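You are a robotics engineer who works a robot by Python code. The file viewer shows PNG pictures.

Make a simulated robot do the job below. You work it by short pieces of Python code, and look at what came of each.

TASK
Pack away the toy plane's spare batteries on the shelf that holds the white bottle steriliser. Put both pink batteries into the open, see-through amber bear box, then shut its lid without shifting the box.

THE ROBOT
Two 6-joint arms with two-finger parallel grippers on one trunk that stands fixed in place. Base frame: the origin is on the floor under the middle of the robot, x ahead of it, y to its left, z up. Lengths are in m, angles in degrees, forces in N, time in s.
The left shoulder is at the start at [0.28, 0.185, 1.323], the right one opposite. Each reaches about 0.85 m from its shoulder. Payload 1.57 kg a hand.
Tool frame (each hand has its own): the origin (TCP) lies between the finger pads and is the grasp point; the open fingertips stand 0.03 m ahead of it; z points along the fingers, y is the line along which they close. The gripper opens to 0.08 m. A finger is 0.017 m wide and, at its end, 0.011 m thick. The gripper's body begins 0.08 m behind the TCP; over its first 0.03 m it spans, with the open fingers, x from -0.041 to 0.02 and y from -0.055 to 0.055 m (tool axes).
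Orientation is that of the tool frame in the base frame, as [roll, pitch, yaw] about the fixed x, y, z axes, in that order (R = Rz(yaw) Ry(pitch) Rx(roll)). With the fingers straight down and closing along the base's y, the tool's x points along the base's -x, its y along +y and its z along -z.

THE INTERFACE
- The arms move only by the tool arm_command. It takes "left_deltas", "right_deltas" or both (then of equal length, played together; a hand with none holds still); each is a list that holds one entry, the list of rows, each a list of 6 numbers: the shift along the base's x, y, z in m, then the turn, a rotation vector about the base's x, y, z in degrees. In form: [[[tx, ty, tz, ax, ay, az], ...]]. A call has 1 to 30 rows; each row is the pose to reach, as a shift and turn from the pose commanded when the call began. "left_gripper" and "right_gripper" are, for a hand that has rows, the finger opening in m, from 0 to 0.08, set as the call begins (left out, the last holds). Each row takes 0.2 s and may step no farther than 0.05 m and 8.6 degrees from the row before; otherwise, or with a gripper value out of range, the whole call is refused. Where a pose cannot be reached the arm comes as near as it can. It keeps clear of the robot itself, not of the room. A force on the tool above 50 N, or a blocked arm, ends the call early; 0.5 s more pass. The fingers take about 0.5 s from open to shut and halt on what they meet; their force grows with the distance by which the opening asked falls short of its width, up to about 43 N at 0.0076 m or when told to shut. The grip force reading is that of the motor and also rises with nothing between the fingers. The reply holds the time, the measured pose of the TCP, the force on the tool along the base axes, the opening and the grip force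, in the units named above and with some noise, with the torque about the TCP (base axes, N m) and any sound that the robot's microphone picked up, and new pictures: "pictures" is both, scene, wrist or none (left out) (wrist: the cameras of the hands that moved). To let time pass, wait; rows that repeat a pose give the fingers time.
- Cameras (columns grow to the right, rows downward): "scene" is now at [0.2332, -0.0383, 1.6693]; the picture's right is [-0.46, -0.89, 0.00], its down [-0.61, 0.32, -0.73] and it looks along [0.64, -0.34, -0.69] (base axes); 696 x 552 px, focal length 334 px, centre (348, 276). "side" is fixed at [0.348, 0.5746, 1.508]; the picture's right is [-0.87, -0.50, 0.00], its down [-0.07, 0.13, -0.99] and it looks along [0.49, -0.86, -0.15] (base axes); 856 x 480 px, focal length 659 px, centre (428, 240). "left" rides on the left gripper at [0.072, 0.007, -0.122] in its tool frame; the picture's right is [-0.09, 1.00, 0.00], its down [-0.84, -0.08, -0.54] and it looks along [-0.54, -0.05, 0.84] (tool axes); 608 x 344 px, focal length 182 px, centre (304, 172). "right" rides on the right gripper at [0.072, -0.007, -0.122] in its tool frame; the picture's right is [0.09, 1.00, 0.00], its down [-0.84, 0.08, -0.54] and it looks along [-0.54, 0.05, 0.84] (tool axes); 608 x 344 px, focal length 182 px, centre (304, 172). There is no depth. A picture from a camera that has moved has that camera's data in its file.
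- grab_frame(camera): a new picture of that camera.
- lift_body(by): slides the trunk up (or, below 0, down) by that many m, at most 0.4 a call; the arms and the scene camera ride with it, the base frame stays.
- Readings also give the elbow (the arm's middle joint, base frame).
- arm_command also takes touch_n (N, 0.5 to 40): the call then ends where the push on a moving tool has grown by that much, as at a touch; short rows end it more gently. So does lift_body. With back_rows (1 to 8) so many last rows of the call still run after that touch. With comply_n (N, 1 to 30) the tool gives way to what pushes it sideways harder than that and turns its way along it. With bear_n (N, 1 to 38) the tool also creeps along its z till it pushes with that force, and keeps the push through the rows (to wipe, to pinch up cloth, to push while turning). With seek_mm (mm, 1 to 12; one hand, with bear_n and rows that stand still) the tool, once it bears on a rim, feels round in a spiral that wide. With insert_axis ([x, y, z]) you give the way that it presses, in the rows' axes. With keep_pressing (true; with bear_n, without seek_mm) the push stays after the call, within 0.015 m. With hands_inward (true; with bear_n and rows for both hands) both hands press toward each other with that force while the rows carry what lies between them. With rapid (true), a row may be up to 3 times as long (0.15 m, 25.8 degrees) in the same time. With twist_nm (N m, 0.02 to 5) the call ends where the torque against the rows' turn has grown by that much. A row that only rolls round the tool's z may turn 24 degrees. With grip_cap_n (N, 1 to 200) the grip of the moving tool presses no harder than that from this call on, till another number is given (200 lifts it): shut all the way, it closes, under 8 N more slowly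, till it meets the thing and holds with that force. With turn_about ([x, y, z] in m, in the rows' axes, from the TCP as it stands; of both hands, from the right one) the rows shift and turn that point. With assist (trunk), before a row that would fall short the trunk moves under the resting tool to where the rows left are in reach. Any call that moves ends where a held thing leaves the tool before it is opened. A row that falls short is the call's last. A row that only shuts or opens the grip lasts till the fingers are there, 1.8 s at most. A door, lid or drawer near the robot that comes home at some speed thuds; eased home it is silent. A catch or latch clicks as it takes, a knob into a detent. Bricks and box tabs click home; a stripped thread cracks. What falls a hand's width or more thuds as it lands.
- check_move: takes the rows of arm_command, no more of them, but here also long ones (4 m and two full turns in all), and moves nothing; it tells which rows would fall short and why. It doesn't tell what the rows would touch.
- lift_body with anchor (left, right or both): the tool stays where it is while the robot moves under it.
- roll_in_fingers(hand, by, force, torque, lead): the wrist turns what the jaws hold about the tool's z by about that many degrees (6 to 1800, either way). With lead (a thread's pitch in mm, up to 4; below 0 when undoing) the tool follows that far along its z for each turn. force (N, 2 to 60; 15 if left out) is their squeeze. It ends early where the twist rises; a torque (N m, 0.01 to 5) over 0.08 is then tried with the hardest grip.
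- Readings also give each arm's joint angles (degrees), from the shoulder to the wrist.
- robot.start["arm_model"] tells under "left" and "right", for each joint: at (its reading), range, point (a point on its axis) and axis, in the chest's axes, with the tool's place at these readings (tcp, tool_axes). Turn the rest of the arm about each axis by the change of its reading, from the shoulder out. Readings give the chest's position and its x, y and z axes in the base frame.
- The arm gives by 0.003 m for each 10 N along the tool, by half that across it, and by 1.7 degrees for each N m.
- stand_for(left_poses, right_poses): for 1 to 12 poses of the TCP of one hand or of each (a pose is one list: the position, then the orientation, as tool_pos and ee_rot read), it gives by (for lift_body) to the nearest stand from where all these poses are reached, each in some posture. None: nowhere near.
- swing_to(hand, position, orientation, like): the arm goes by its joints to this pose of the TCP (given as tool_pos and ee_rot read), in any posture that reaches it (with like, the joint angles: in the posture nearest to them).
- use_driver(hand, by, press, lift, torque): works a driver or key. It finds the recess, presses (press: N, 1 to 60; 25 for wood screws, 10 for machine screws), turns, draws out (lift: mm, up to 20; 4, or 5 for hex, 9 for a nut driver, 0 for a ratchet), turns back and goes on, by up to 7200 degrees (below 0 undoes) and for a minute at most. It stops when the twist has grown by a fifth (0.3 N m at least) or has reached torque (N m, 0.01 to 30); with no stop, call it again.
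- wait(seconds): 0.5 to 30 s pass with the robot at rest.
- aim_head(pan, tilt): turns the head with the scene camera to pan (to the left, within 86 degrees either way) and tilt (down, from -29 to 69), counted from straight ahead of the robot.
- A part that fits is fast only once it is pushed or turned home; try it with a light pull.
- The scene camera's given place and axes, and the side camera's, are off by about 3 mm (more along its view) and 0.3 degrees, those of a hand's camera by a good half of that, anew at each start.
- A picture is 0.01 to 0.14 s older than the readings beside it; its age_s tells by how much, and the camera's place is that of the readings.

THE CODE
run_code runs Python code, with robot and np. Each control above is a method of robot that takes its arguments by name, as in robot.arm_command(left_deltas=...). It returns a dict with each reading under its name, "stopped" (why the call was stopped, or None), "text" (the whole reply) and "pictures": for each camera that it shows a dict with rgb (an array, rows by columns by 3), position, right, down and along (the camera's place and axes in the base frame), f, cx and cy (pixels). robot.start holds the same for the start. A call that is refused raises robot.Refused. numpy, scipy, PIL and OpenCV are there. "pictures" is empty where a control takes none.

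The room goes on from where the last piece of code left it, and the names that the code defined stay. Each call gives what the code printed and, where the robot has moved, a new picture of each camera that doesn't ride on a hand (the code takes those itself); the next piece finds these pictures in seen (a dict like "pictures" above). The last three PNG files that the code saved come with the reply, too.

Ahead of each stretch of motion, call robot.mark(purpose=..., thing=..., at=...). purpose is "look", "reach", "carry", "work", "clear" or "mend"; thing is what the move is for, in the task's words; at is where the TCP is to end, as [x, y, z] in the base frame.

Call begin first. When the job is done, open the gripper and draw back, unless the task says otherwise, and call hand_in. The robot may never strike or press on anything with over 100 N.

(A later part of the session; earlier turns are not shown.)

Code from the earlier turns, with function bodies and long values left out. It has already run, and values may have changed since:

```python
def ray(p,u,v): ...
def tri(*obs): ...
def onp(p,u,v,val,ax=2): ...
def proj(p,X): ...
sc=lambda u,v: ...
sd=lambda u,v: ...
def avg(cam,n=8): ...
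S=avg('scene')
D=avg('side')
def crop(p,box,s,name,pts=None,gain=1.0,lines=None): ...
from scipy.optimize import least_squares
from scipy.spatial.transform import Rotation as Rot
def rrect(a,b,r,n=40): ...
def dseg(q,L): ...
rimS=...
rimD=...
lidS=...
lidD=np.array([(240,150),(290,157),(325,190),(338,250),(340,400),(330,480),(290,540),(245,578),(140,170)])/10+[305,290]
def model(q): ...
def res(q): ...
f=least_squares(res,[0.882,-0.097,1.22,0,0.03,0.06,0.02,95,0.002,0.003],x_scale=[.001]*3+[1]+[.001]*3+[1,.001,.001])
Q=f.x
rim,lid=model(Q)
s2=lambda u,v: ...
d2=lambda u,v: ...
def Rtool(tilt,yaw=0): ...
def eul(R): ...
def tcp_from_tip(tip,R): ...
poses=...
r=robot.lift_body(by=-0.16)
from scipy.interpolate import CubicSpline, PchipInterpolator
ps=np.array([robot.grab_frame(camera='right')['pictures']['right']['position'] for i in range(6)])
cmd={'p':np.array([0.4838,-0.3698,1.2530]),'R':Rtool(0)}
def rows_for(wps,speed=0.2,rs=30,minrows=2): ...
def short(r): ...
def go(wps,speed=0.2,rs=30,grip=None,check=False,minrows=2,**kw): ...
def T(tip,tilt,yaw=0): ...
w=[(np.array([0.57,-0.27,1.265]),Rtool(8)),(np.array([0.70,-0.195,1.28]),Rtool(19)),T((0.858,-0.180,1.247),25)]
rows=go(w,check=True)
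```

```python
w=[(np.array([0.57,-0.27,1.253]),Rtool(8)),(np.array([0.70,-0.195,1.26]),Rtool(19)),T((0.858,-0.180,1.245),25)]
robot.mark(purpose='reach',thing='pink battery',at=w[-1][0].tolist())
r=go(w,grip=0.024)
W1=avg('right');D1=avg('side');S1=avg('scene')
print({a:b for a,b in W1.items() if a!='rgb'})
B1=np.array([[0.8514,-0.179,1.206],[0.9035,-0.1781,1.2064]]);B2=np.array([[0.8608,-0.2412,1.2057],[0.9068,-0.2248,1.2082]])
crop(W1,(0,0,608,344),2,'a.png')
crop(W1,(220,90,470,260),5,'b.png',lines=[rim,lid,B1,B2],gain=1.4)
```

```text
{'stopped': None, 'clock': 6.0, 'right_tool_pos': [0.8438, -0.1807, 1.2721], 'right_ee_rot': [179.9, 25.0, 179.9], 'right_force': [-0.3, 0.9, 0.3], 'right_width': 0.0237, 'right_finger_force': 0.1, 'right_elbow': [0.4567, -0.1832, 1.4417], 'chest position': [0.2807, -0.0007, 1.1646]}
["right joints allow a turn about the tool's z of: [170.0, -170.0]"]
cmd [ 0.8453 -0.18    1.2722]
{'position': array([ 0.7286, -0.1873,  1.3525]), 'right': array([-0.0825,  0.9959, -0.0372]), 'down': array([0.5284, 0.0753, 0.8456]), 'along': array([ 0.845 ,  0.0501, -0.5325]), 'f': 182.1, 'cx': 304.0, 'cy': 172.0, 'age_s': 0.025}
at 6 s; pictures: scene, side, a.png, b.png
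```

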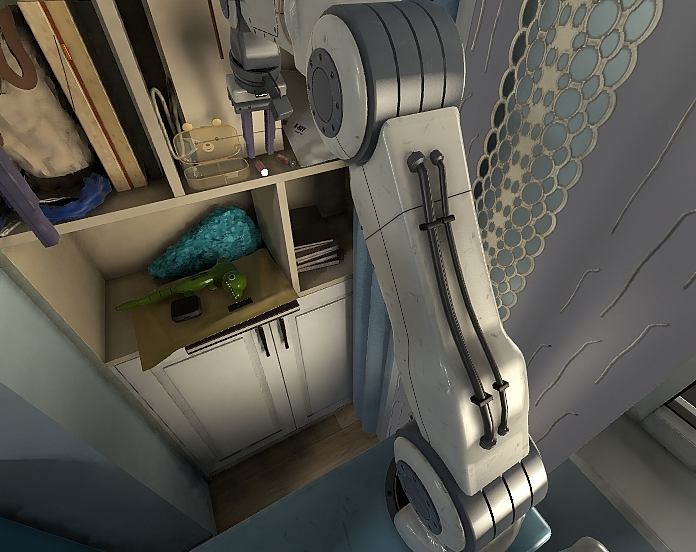

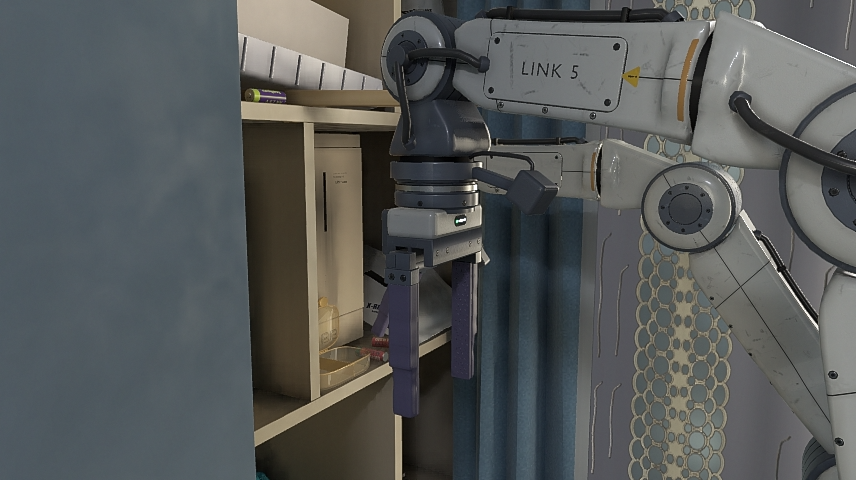

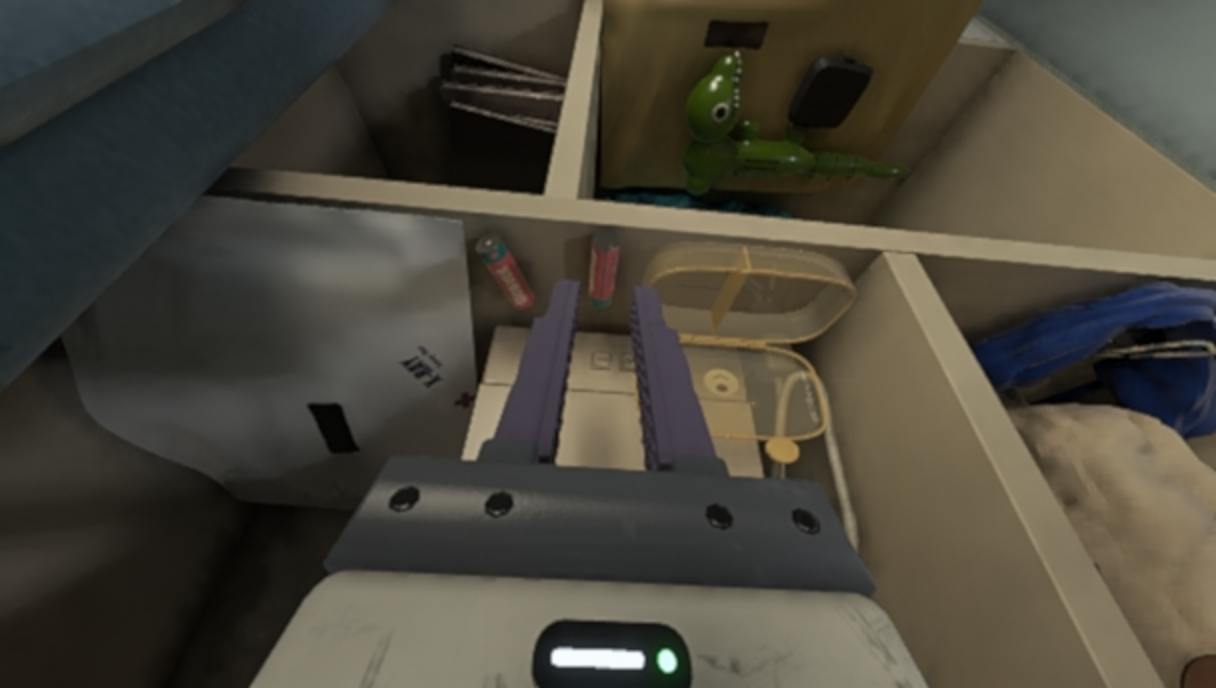

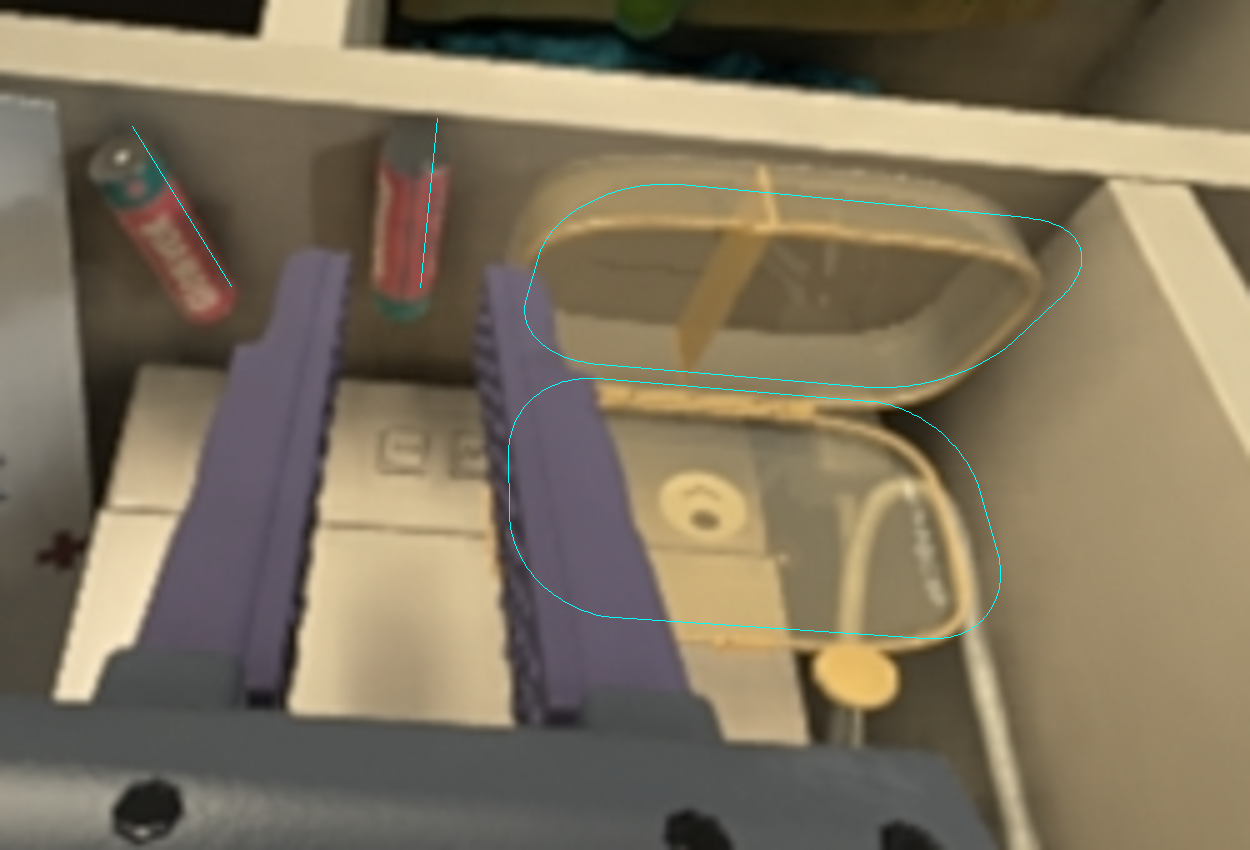

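```python
def pose(r): return np.array(r['right_tool_pos']),Rot.from_euler('xyz',r['right_ee_rot'],degrees=True).as_matrix()
def fingers(p,R,w):
    L=[]
    for s in (1,-1):
        tip=np.array([[.0085,s*w/2,.03],[-.0085,s*w/2,.03],[-.0085,s*(w/2+.011),.03],[.0085,s*(w/2+.011),.03],[.0085,s*w/2,.03],[.0085,s*w/2,-.07]])
        L.append(tip@R.T+p)
    return L
r1=r
F=fingers(*pose(r1),0.0237)
crop(W1,(240,100,370,240),8,'a.png',lines=F,gain=1.5)
crop(S1,(165,105,305,205),9,'b.png',lines=F+[rim,lid,B1,B2],gain=1.4)
pl=np.array(r1['left_tool_pos']);Rl=Rot.from_euler('xyz',r1['left_ee_rot'],degrees=True).as_matrix()
crop(D1,(305,280,490,425),7,'c.png',lines=F+fingers(pl,Rl,0.08),gain=1.4)
p,R=pose(r1);print(R.T@(W1['position']-p), R.T@(W1['position']-cmd['p']))
```

```text
[ 0.07041755 -0.0065889  -0.12155951] [ 0.07183306 -0.00729057 -0.12212234]
at 6 s; pictures: a.png, b.png, c.png
```

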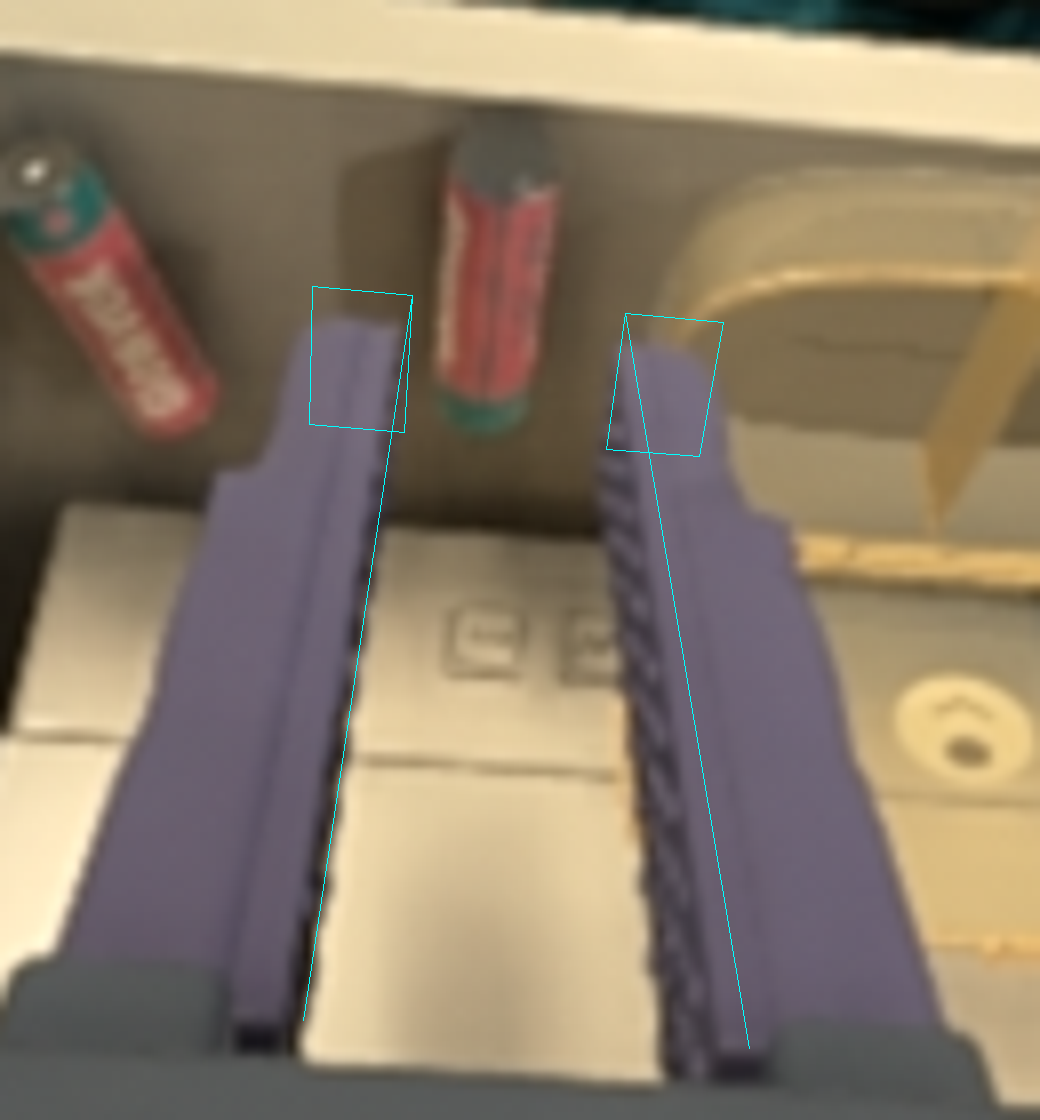

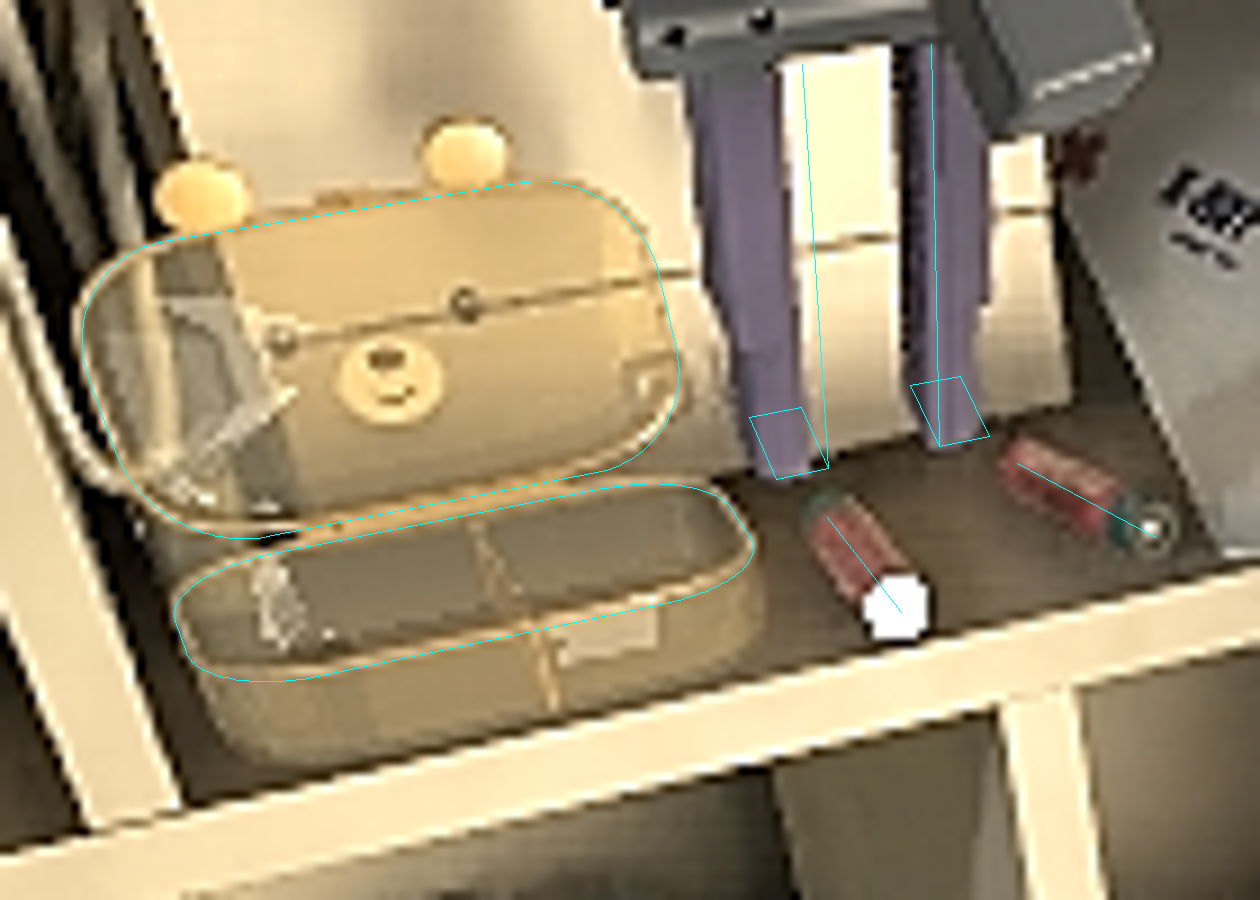

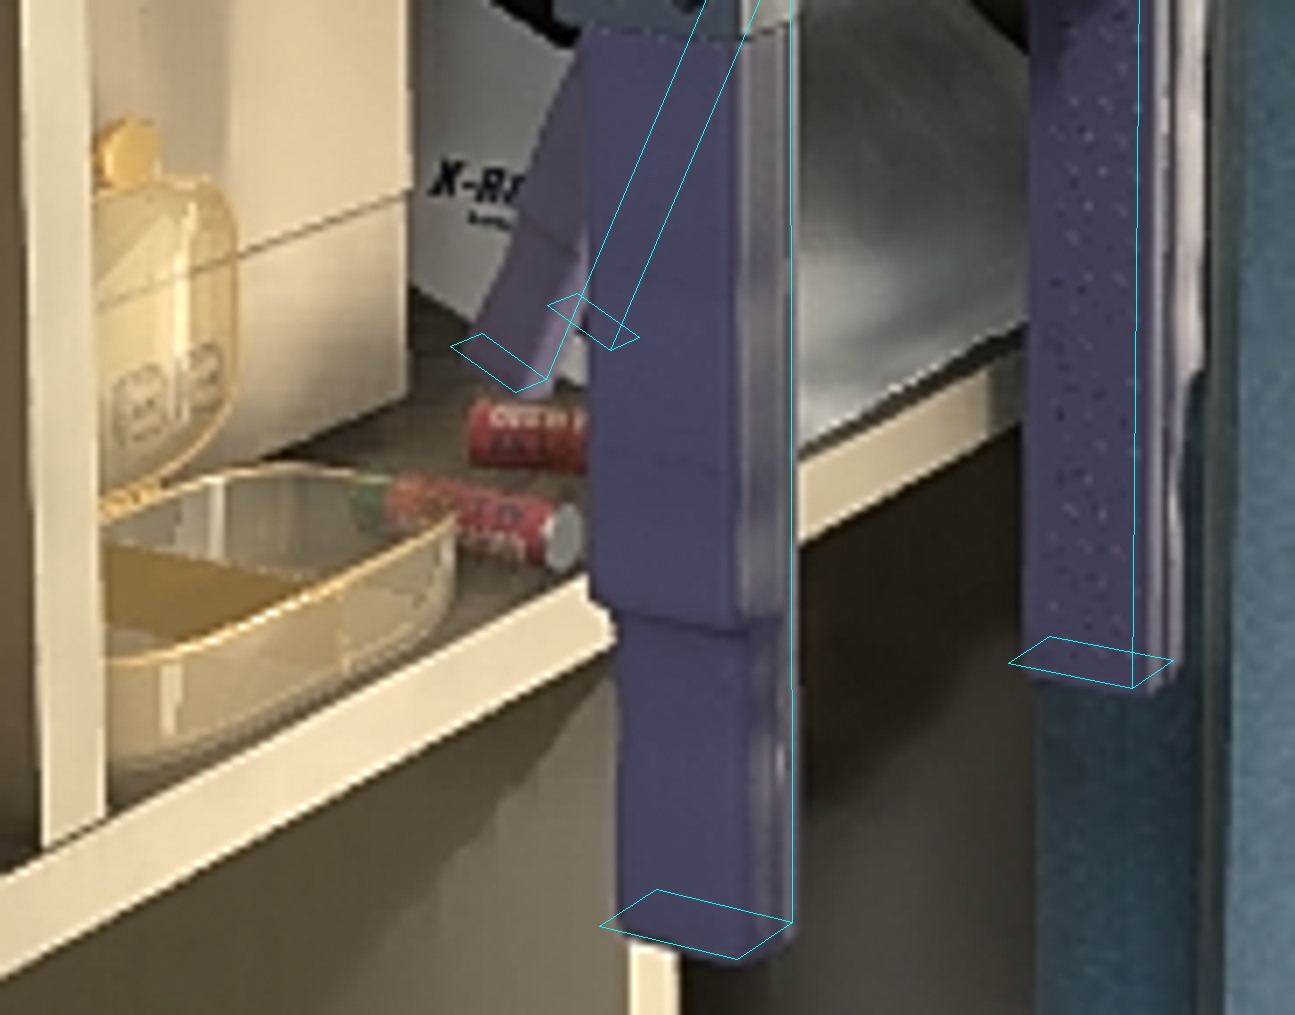

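```python
wa=lambda u,v:(W1,240+u/8,100+v/8)
wb=lambda u,v:(W1,220+u/5,90+v/5)
s1=lambda u,v:(S1,165+u/9,105+v/9)
d1=lambda u,v:(D1,305+u/7,280+v/7)
for p_,k in [(S,0),(S1,0),(D,1),(D1,1),(W1,2)]: p_['k']=k
OBS={
'b1n':[sc(678,478),sd(672,606),s1(897,607),wa(505,152)],
'b2n':[sc(845,412),sd(793,520),s1(1151,527),wa(35,172)],
'earR':[s2(560,166),d2(188,115),s1(465,154)],
'earL':[s2(268,238),s1(203,197),wb(856,677)],
'dbr':[sc(213,643),sd(212,885),s1(183,808),wb(1110,180)],
'dbl':[sc(152,660),sd(148,915),s1(92,831),wb(1188,186)],
'sl':[sc(772,182),sd(515,262),s1(1052,209),wb(105,508)],
'sc':[sc(785,295),sd(515,465),s1(1072,400),wa(65,508)],
'bdb':[s2(655,778),d2(494,862),s1(555,708),wb(762,167)],
'ld1':[sc(745,533),sd(735,705),s1(1001,703),wb(343,47)],
'ld2':[sc(797,517),sd(778,683),s1(1076,686),wb(260,38)],
'muz':[s2(465,390),s1(391,381),wa(965,730)],
}
p1,R1=cmd['p'].copy(),cmd['R']
KN=[(p1+R1@[.0080,0.0170,.0295],[wa(660,348),s1(790,476),d1(537,395)]),
    (p1+R1@[.0080,-0.0170,.0295],[wa(355,322),s1(955,445)]),
    (p1+R1@[-.0080,0.0215,.0295],[d1(468,350)])]
def corr(p,e):
    e=e[6*p['k']:6*p['k']+6]
    M=np.c_[p['right'],p['down'],p['along']]
    M2=M@Rot.from_rotvec(e[3:],degrees=True).as_matrix()
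    q=dict(p);q['position']=p['position']+M@e[:3]/1000;q['right'],q['down'],q['along']=M2.T;return q
def bundle():
    names=list(OBS);X0=np.array([tri(*OBS[n])[0] for n in names])
    sig=np.array([2.5,2.5,4,.3,.3,.3]*2+[1.5,1.5,2.2,.18,.18,.18])
    def res(z):
        e=z[:18];X=X0+z[18:].reshape(-1,3)/1000;o=list(e/sig)
        for n,x in zip(names,X):
            for p,u,v in OBS[n]: o+=list((proj(corr(p,e),x)-[u,v])/0.4)
        for x,ob in KN:
            for p,u,v in ob: o+=list((proj(corr(p,e),x)-[u,v])/0.6)
        return o
    f=least_squares(res,np.zeros(18+X0.size))
    print(f.x[:18].round(2),np.std(f.fun))
    return f.x[:18],dict(zip(names,(X0+f.x[18:].reshape(-1,3)/1000).round(4)))
E,PT=bundle()
for n in PT: print(n,PT[n])
rimW=np.array([(540,245),(570,228),(620,222),(700,225),(800,230),(900,238),(980,250),(1025,270),(1035,300),(1000,345),(950,385),(900,403)])/5+[220,90]
lidW=np.array([(860,428),(905,452),(935,490),(955,545),(966,600),(945,632),(900,645),(780,643),(700,636)])/5+[220,90]
FIT=[(S,0,rimS),(D,0,rimD),(S,1,lidS),(D,1,lidD),(W1,0,rimW),(W1,1,lidW)]
def fitbox():
    def res(q):
        m=model(q);o=[]
        for p,i,pts in FIT:
            pl=proj(corr(p,E),m[i]);o+=[dseg(x,pl) for x in pts]
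        return o
    f=least_squares(res,Q+[.004,0,0,0,0,0,0,0,0,0],x_scale=[.001]*3+[1]+[.001]*3+[1,.001,.001])
    print(f.x.round(4).tolist(),np.std(f.fun));return f.x
Q2=fitbox();rim,lid=model(Q2)
C=lambda o:(corr(o[0],E),o[1],o[2])
zb=PT['b1n'][2]
print('b1 far',onp(*C(wa(484,397)),zb),'b2 far',onp(*C(wa(172,398)),zb))
crop(corr(W1,E),(220,90,470,260),5,'b.png',lines=[rim,lid]+fingers(p1,R1,.0237),gain=1.4)
```

```text
[-0.62 -0.2   6.4   0.27 -0.02  0.16 -1.33  0.36  0.47  0.16 -0.14 -0.02
  1.37 -0.92 -1.55  0.15  0.12 -0.1 ] 0.49982351100800143
b1n [ 0.8563 -0.1812  1.2063]
b2n [ 0.8664 -0.2431  1.2066]
earR [ 0.9214 -0.1248  1.2907]
earL [ 0.9225 -0.0733  1.29  ]
dbr [ 0.8539 -0.0307  1.1992]
dbl [ 0.8535 -0.0133  1.1994]
sl [ 0.9465 -0.2534  1.2507]
sc [ 0.948  -0.2533  1.2044]
bdb [ 0.8579 -0.1064  1.2006]
ld1 [ 0.853  -0.1987  1.1808]
ld2 [ 0.8536 -0.2168  1.18  ]
muz [ 0.9321 -0.099   1.2447]
[0.8877, -0.0994, 1.22, -0.1495, 0.0307, 0.0583, 0.0238, 89.9792, 0.0027, 0.0025] 0.23589892870666243
b1 far [ 0.9055 -0.1807  1.2063] b2 far [ 0.9122 -0.2302  1.2063]
at 6 s; pictures: b.png
```

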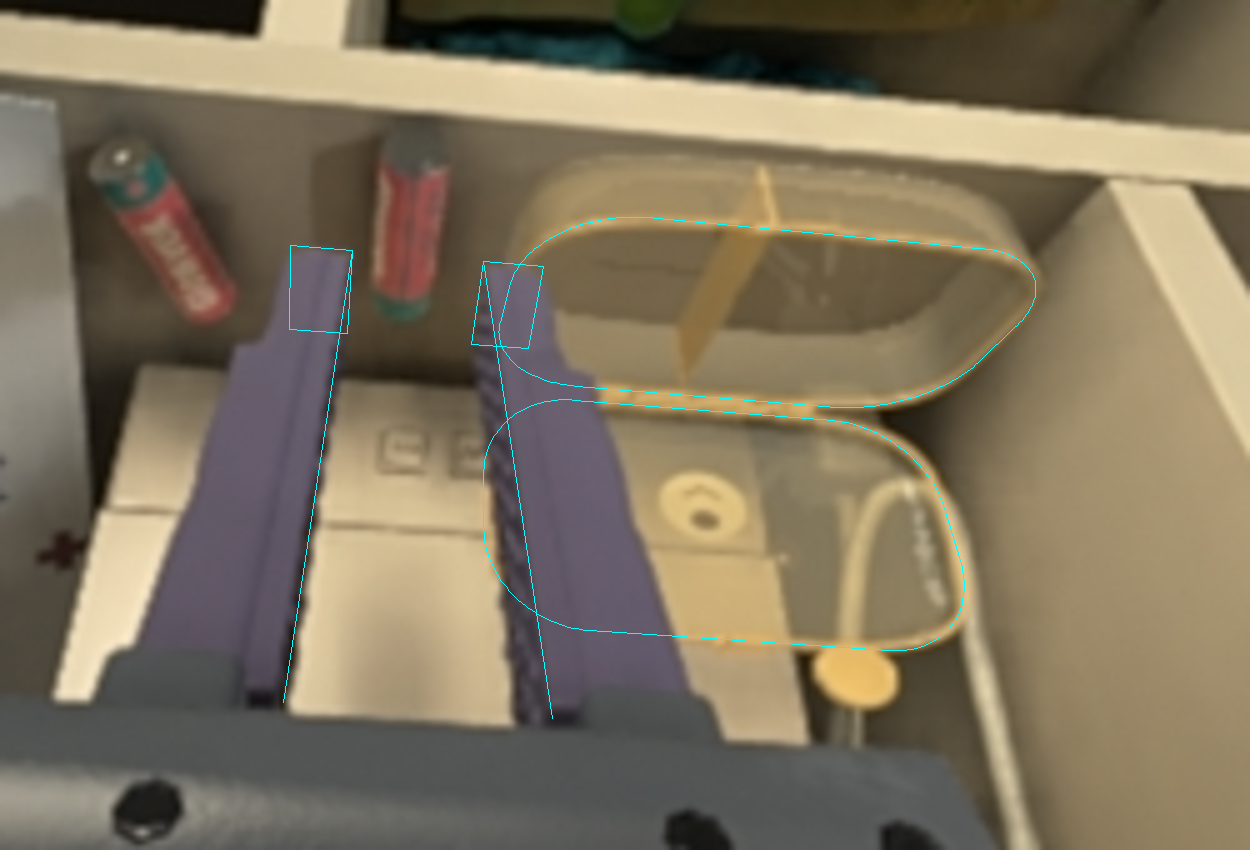

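```python
w=[T((0.878,-0.183,1.225),25),T((0.8845,-0.183,1.2045),25)]
robot.mark(purpose='reach',thing='pink battery',at=w[-1][0].tolist())
r=go(w,speed=0.05,touch_n=4)
W2=avg('right');D2=avg('side');S3=avg('scene');W2['k']=2;D2['k']=1;S3['k']=0
def campose(W):
    M1=np.c_[W1['right'],W1['down'],W1['along']];M=np.c_[W['right'],W['down'],W['along']]
    R=M@M1.T@R1
    return W['position']-R@(R1.T@(W1['position']-p1)),R
print(campose(W2)[0])
F=fingers(*campose(W2),r['right_width'])
crop(corr(W2,E),(220,90,470,260),5,'b.png',lines=[rim,lid],gain=1.5)
crop(corr(D2,E),(305,280,490,425),7,'c.png',lines=F,gain=1.4)
crop(corr(S3,E),(165,105,305,205),9,'a.png',lines=[rim],gain=1.4)
```

```text
{'stopped': None, 'clock': 8.4, 'right_tool_pos': [0.8713, -0.1833, 1.2311], 'right_ee_rot': [179.9, 25.0, 179.9], 'right_force': [0.2, 0.4, -0.6], 'right_width': 0.0237, 'right_finger_force': 0.0, 'right_elbow': [0.4837, -0.1852, 1.422], 'chest position': [0.2807, -0.0007, 1.1646]}
["right joints allow a turn about the tool's z of: [170.0, -170.0]"]
cmd [ 0.8718 -0.183   1.2317]
[ 0.87052697 -0.18256048  1.23184319]
at 8 s; pictures: scene, side, b.png, c.png, a.png
```

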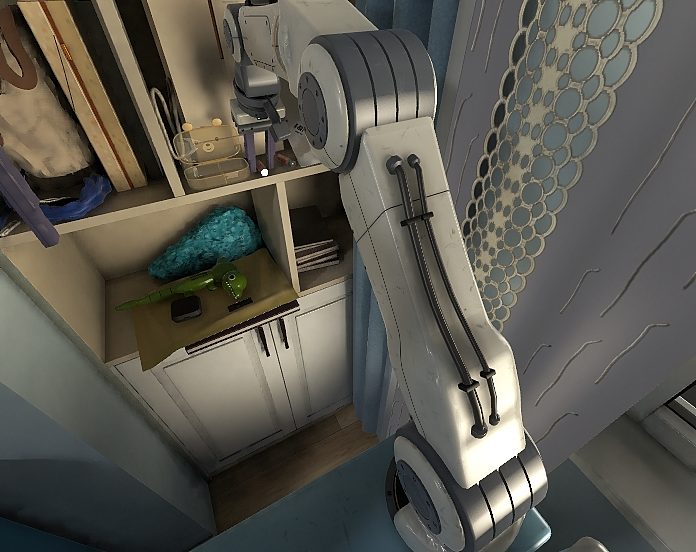

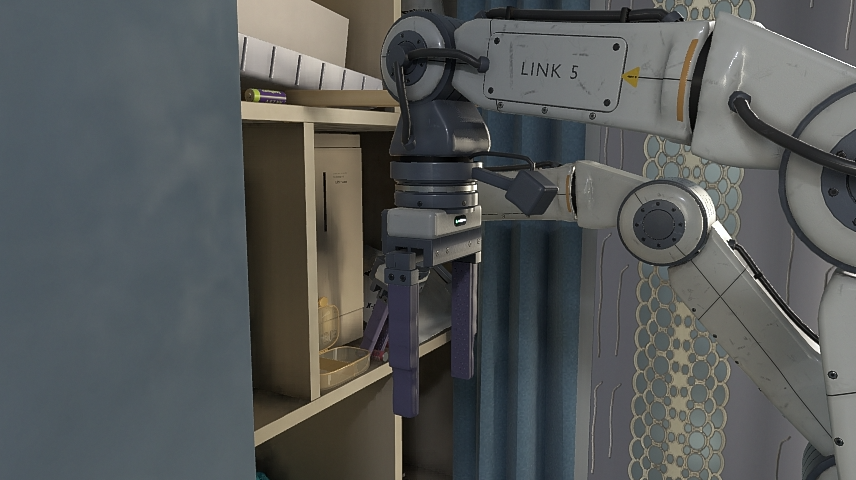

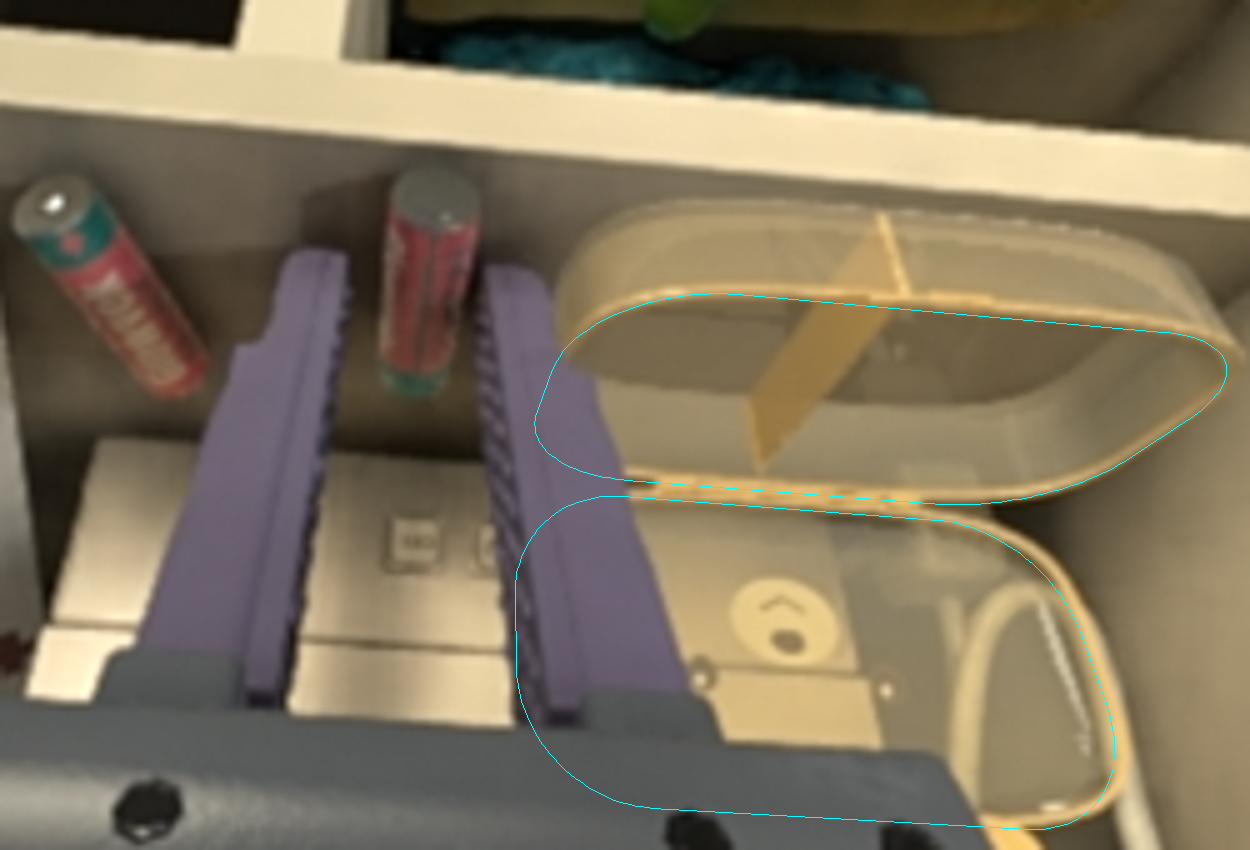

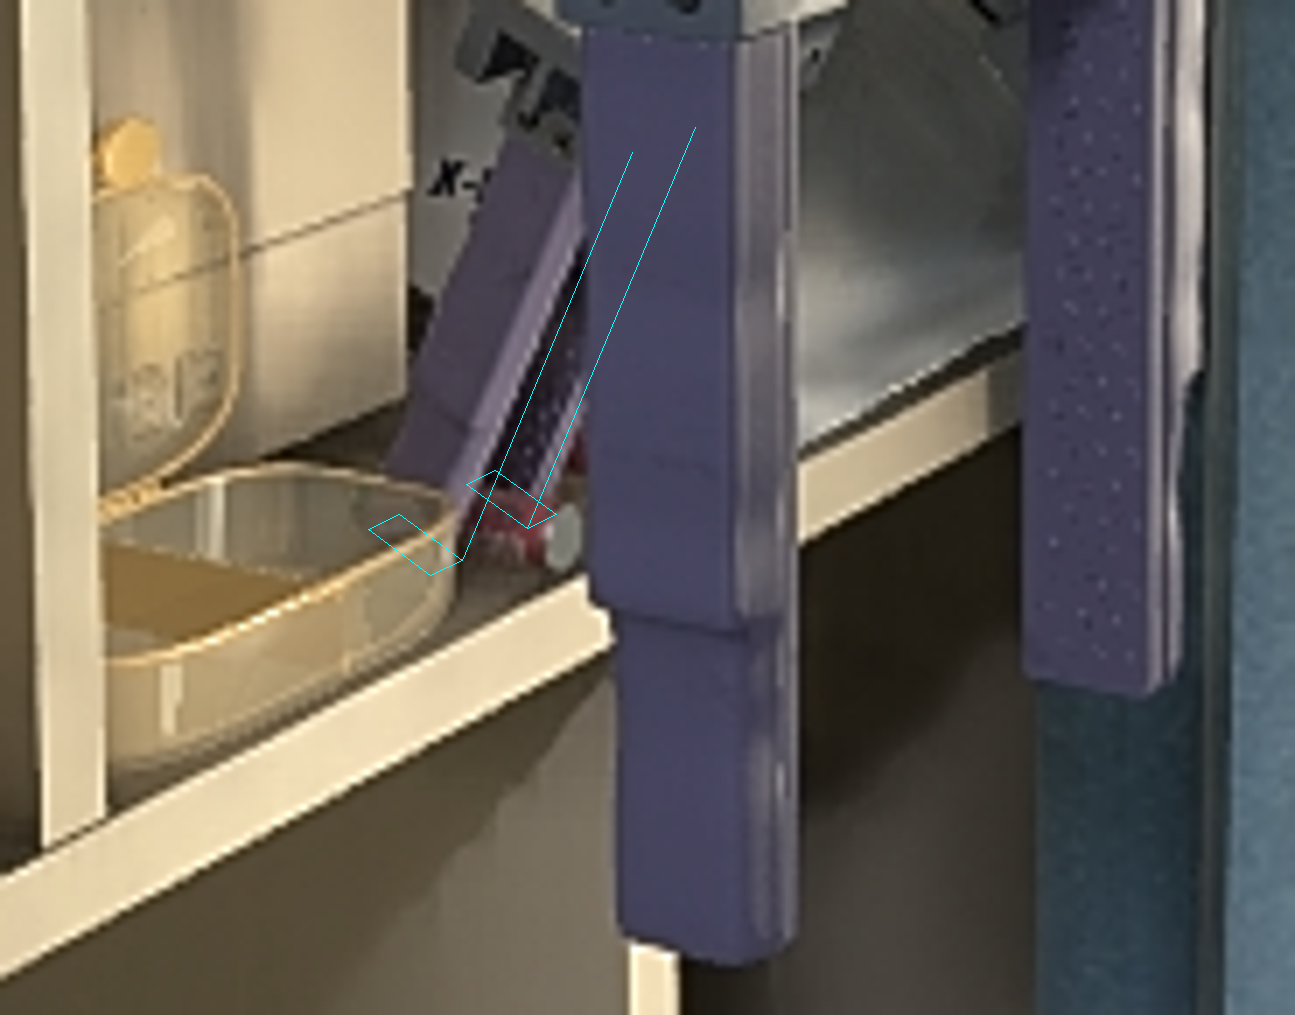

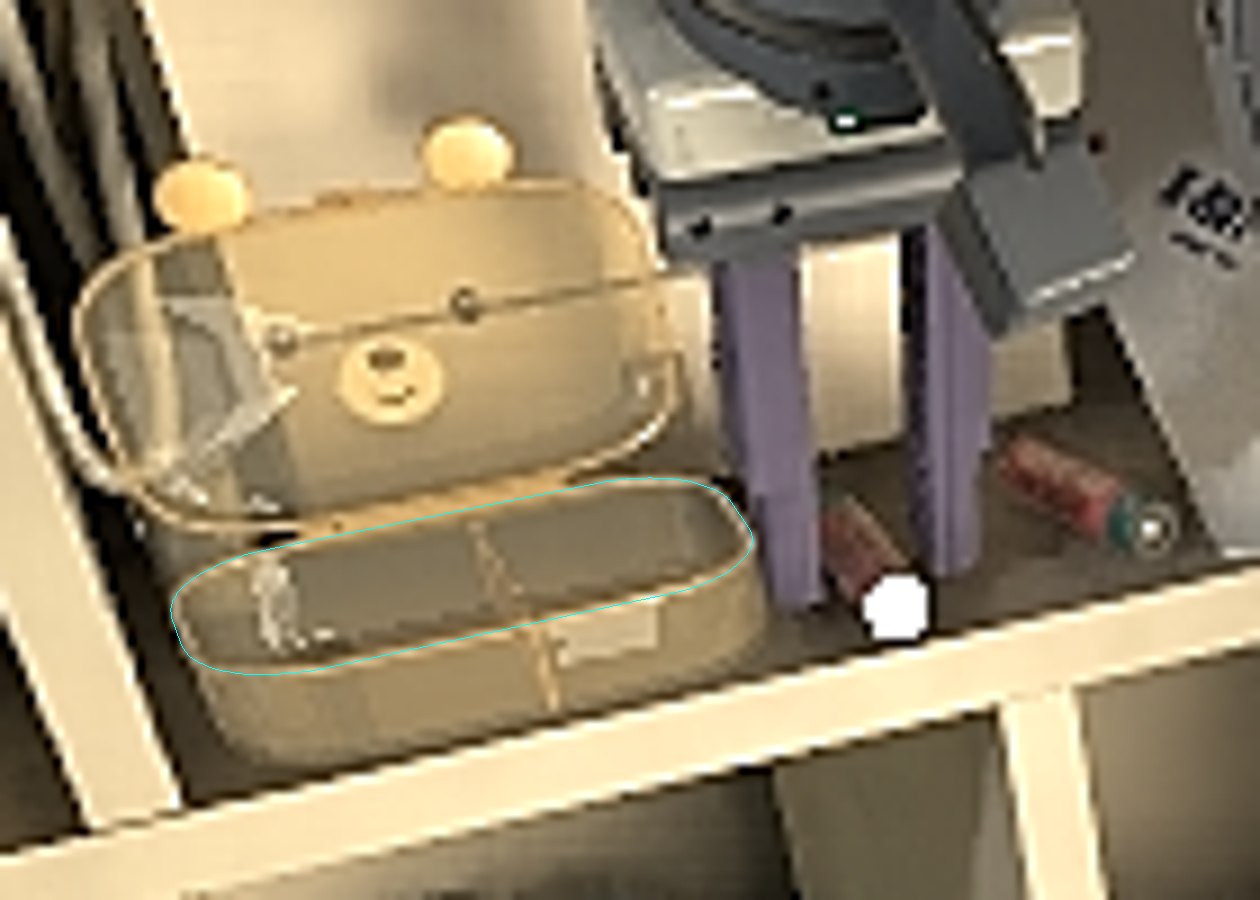

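```python
r=robot.arm_command(right_deltas=[[[0,0,0,0,0,0]]],right_gripper=0.0,grip_cap_n=15);short(r)
W3=avg('right');W3['k']=2;S3=avg('scene');S3['k']=0
p,R=campose(W3);print(p)
def body(p,R,hw):
    return [np.array([[.02,hw,z],[-.041,hw,z],[-.041,-hw,z],[.02,-hw,z],[.02,hw,z]])@R.T+p for z in (-.08,-.11)]
crop(corr(W3,E),(220,90,470,260),5,'b.png',gain=1.5)
crop(corr(S3,E),(195,40,315,190),7,'a.png',lines=body(p,R,0.04),gain=1.2)
crop(corr(W3,E),(0,0,608,344),2,'c.png',lines=body(p,R,0.04),gain=1.2)
```

```text
{'stopped': None, 'clock': 9.8, 'right_tool_pos': [0.8714, -0.1833, 1.2306], 'right_ee_rot': [179.9, 25.0, 179.9], 'right_force': [0.0, -0.1, 0.0], 'right_width': 0.0132, 'right_finger_force': 12.7, 'right_elbow': [0.4837, -0.1852, 1.422], 'chest position': [0.2807, -0.0007, 1.1646]}
["right joints allow a turn about the tool's z of: [170.0, -170.0]"]
[ 0.87071172 -0.18255991  1.23131547]
at 10 s; pictures: scene, side, b.png, a.png, c.png
```

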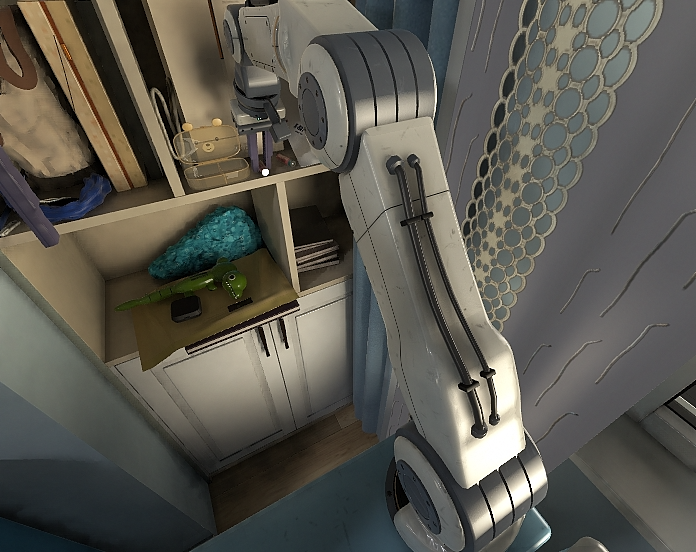

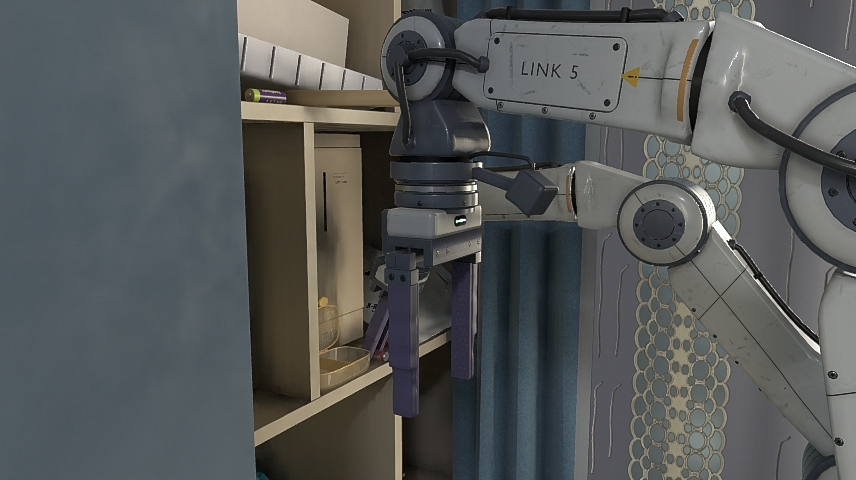

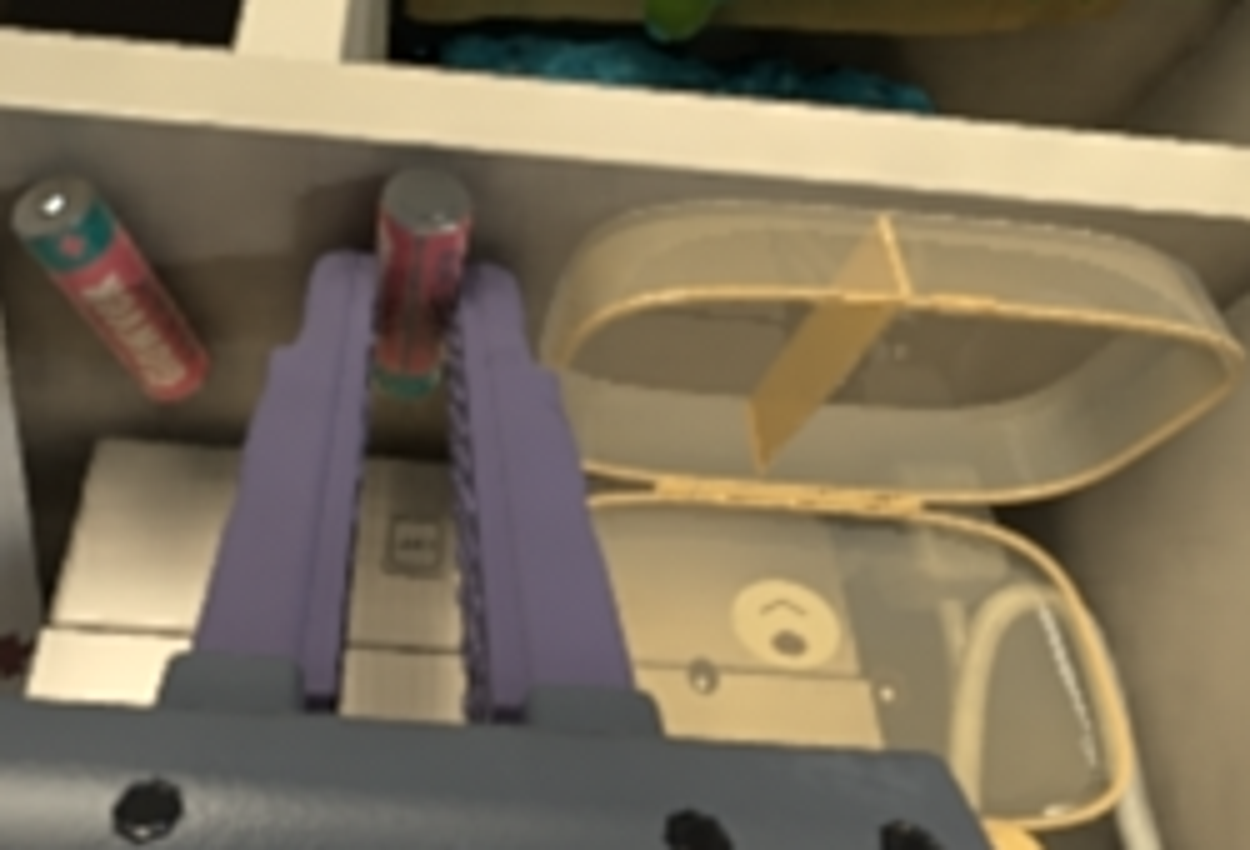

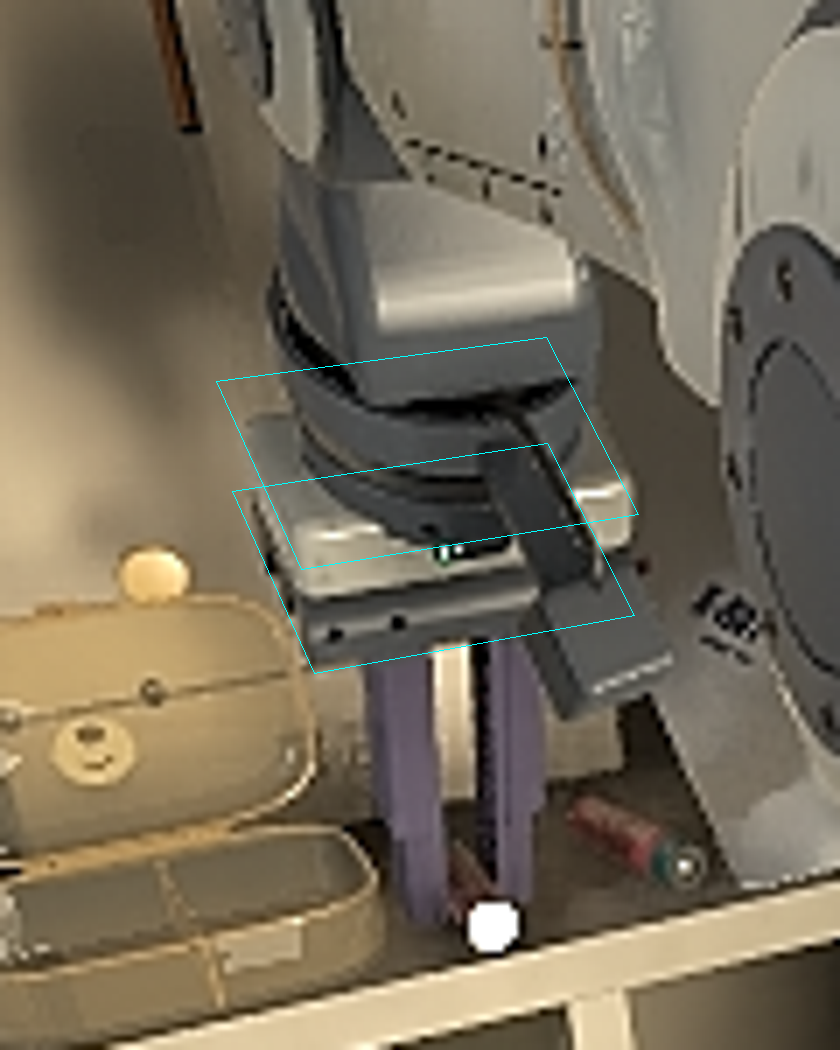

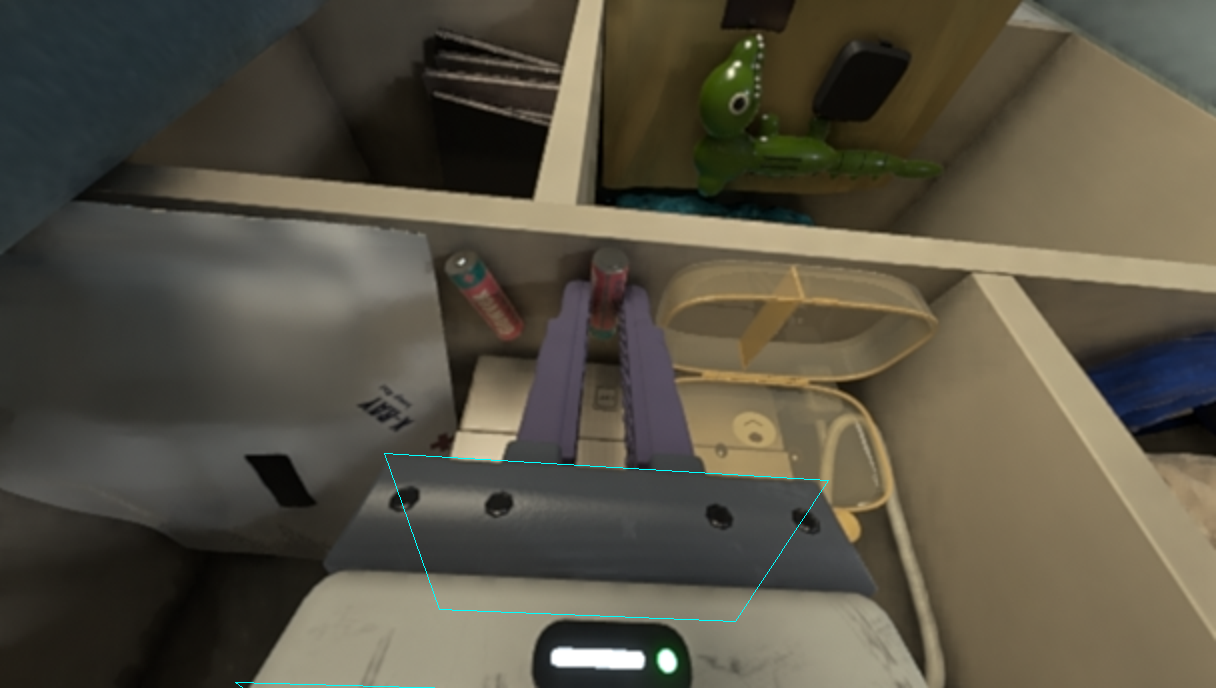

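```python
w3=lambda u,v:(W3,220+u/5,90+v/5)
w2=lambda u,v:(W2,220+u/5,90+v/5)
OBS['b1n'].append(w2(436,197));OBS['b2n'].append(w3(55,204));OBS['bdb'].append(w3(883,217));OBS['muz'].append(w3(786,623))
OBS['ld1'].append(w3(341,62));OBS['ld2'].append(w3(234,52));OBS['sl'].append(w3(48,626));OBS['sc'].append(w3(98,441))
OBS['dbr'].append((W3,974/2,273/2));OBS['dbl'].append((W3,1013/2,276/2))
OBS['bdt']=[wb(688,372),w3(763,470),s1(476,525),s2(557,545)]
E,PT=bundle()
for n in PT: print(n,PT[n])
rimW3=np.array([(565,355),(590,323),(640,299),(700,292),(800,294),(1000,308),(1100,318),(1180,329),(1225,345),(1232,378),(1180,430),(1100,478),(1040,496),(980,497),(600,468),(630,473)])/5+[220,90]
lidW3=np.array([(600,500),(635,496),(960,517),(1020,542),(1060,585),(1095,650),(1118,720),(1125,770),(1100,812),(1040,825)])/5+[220,90]
FIT+=[(W3,0,rimW3),(W3,1,lidW3)]
Q2=fitbox();rim,lid=model(Q2)
zb=PT['b1n'][2]
bn=onp(*C(w3(426,198)),zb);bf=onp(*C(w3(408,367)),zb);print('held',bn,bf)
print('b2 far',onp(*C(w3(176,371)),zb))
bc=bn[0]+0.0252
dx=Q2[0]-bc;print('dx',dx)
tipx=0.8845+dx
assert 0.003<dx<0.009
w=[T((0.8835,-0.183,1.226),25),T((0.884,-0.165,1.238),25),T((0.888,-0.10,1.238),25),T((tipx,-0.081,1.230),25)]
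robot.mark(purpose='carry',thing='pink battery',at=T((tipx,-0.081,1.2065),25)[0].tolist())
r=go(w,speed=0.08)
W4=avg('right');W4['k']=2;S4=avg('scene');S4['k']=0;D4=avg('side');D4['k']=1
print(campose(W4)[0])
crop(corr(W4,E),(170,70,420,240),5,'b.png',gain=1.5,lines=[rim])
crop(corr(D4,E),(305,280,420,410),7,'c.png',gain=1.4)
crop(corr(S4,E),(165,105,305,205),9,'a.png',gain=1.4)
```

```text
[-1.23 -1.09  6.19  0.15  0.03  0.16 -0.84 -0.71  3.42  0.06 -0.17 -0.11
  1.13  0.79 -1.14  0.68  0.23 -0.05] 0.8009072542692445
b1n [ 0.8561 -0.1811  1.2062]
b2n [ 0.8658 -0.243   1.2061]
earR [ 0.9206 -0.1247  1.2903]
earL [ 0.9227 -0.0734  1.2895]
dbr [ 0.8524 -0.0305  1.1996]
dbl [ 0.8521 -0.0133  1.1997]
sl [ 0.946  -0.2532  1.2499]
sc [ 0.9472 -0.2532  1.2036]
bdb [ 0.857  -0.1063  1.2006]
ld1 [ 0.8521 -0.1985  1.1806]
ld2 [ 0.8528 -0.2166  1.1797]
muz [ 0.9314 -0.0989  1.2441]
bdt [ 0.9131 -0.1062  1.2172]
[0.8866, -0.0991, 1.2198, -0.2248, 0.0301, 0.058, 0.0228, 91.4018, 0.0026, 0.0033] 0.33919158268171273
held [ 0.8562 -0.1827  1.2062] [ 0.9025 -0.1821  1.2062]
b2 far [ 0.9104 -0.2294  1.2062]
dx 0.0051600183258071475
{'stopped': None, 'clock': 12.5, 'right_tool_pos': [0.8773, -0.0816, 1.2564], 'right_ee_rot': [179.9, 25.0, 179.9], 'right_force': [0.1, 0.4, -0.4], 'right_width': 0.0132, 'right_finger_force': 12.5, 'right_elbow': [0.499, -0.1374, 1.4064], 'chest position': [0.2807, -0.0007, 1.1646]}
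["right joints allow a turn about the tool's z of: [160.0, -180.0]"]
cmd [ 0.877  -0.081   1.2572]
[ 0.87642614 -0.08090204  1.25650117]
at 13 s; pictures: scene, side, b.png, c.png, a.png
```

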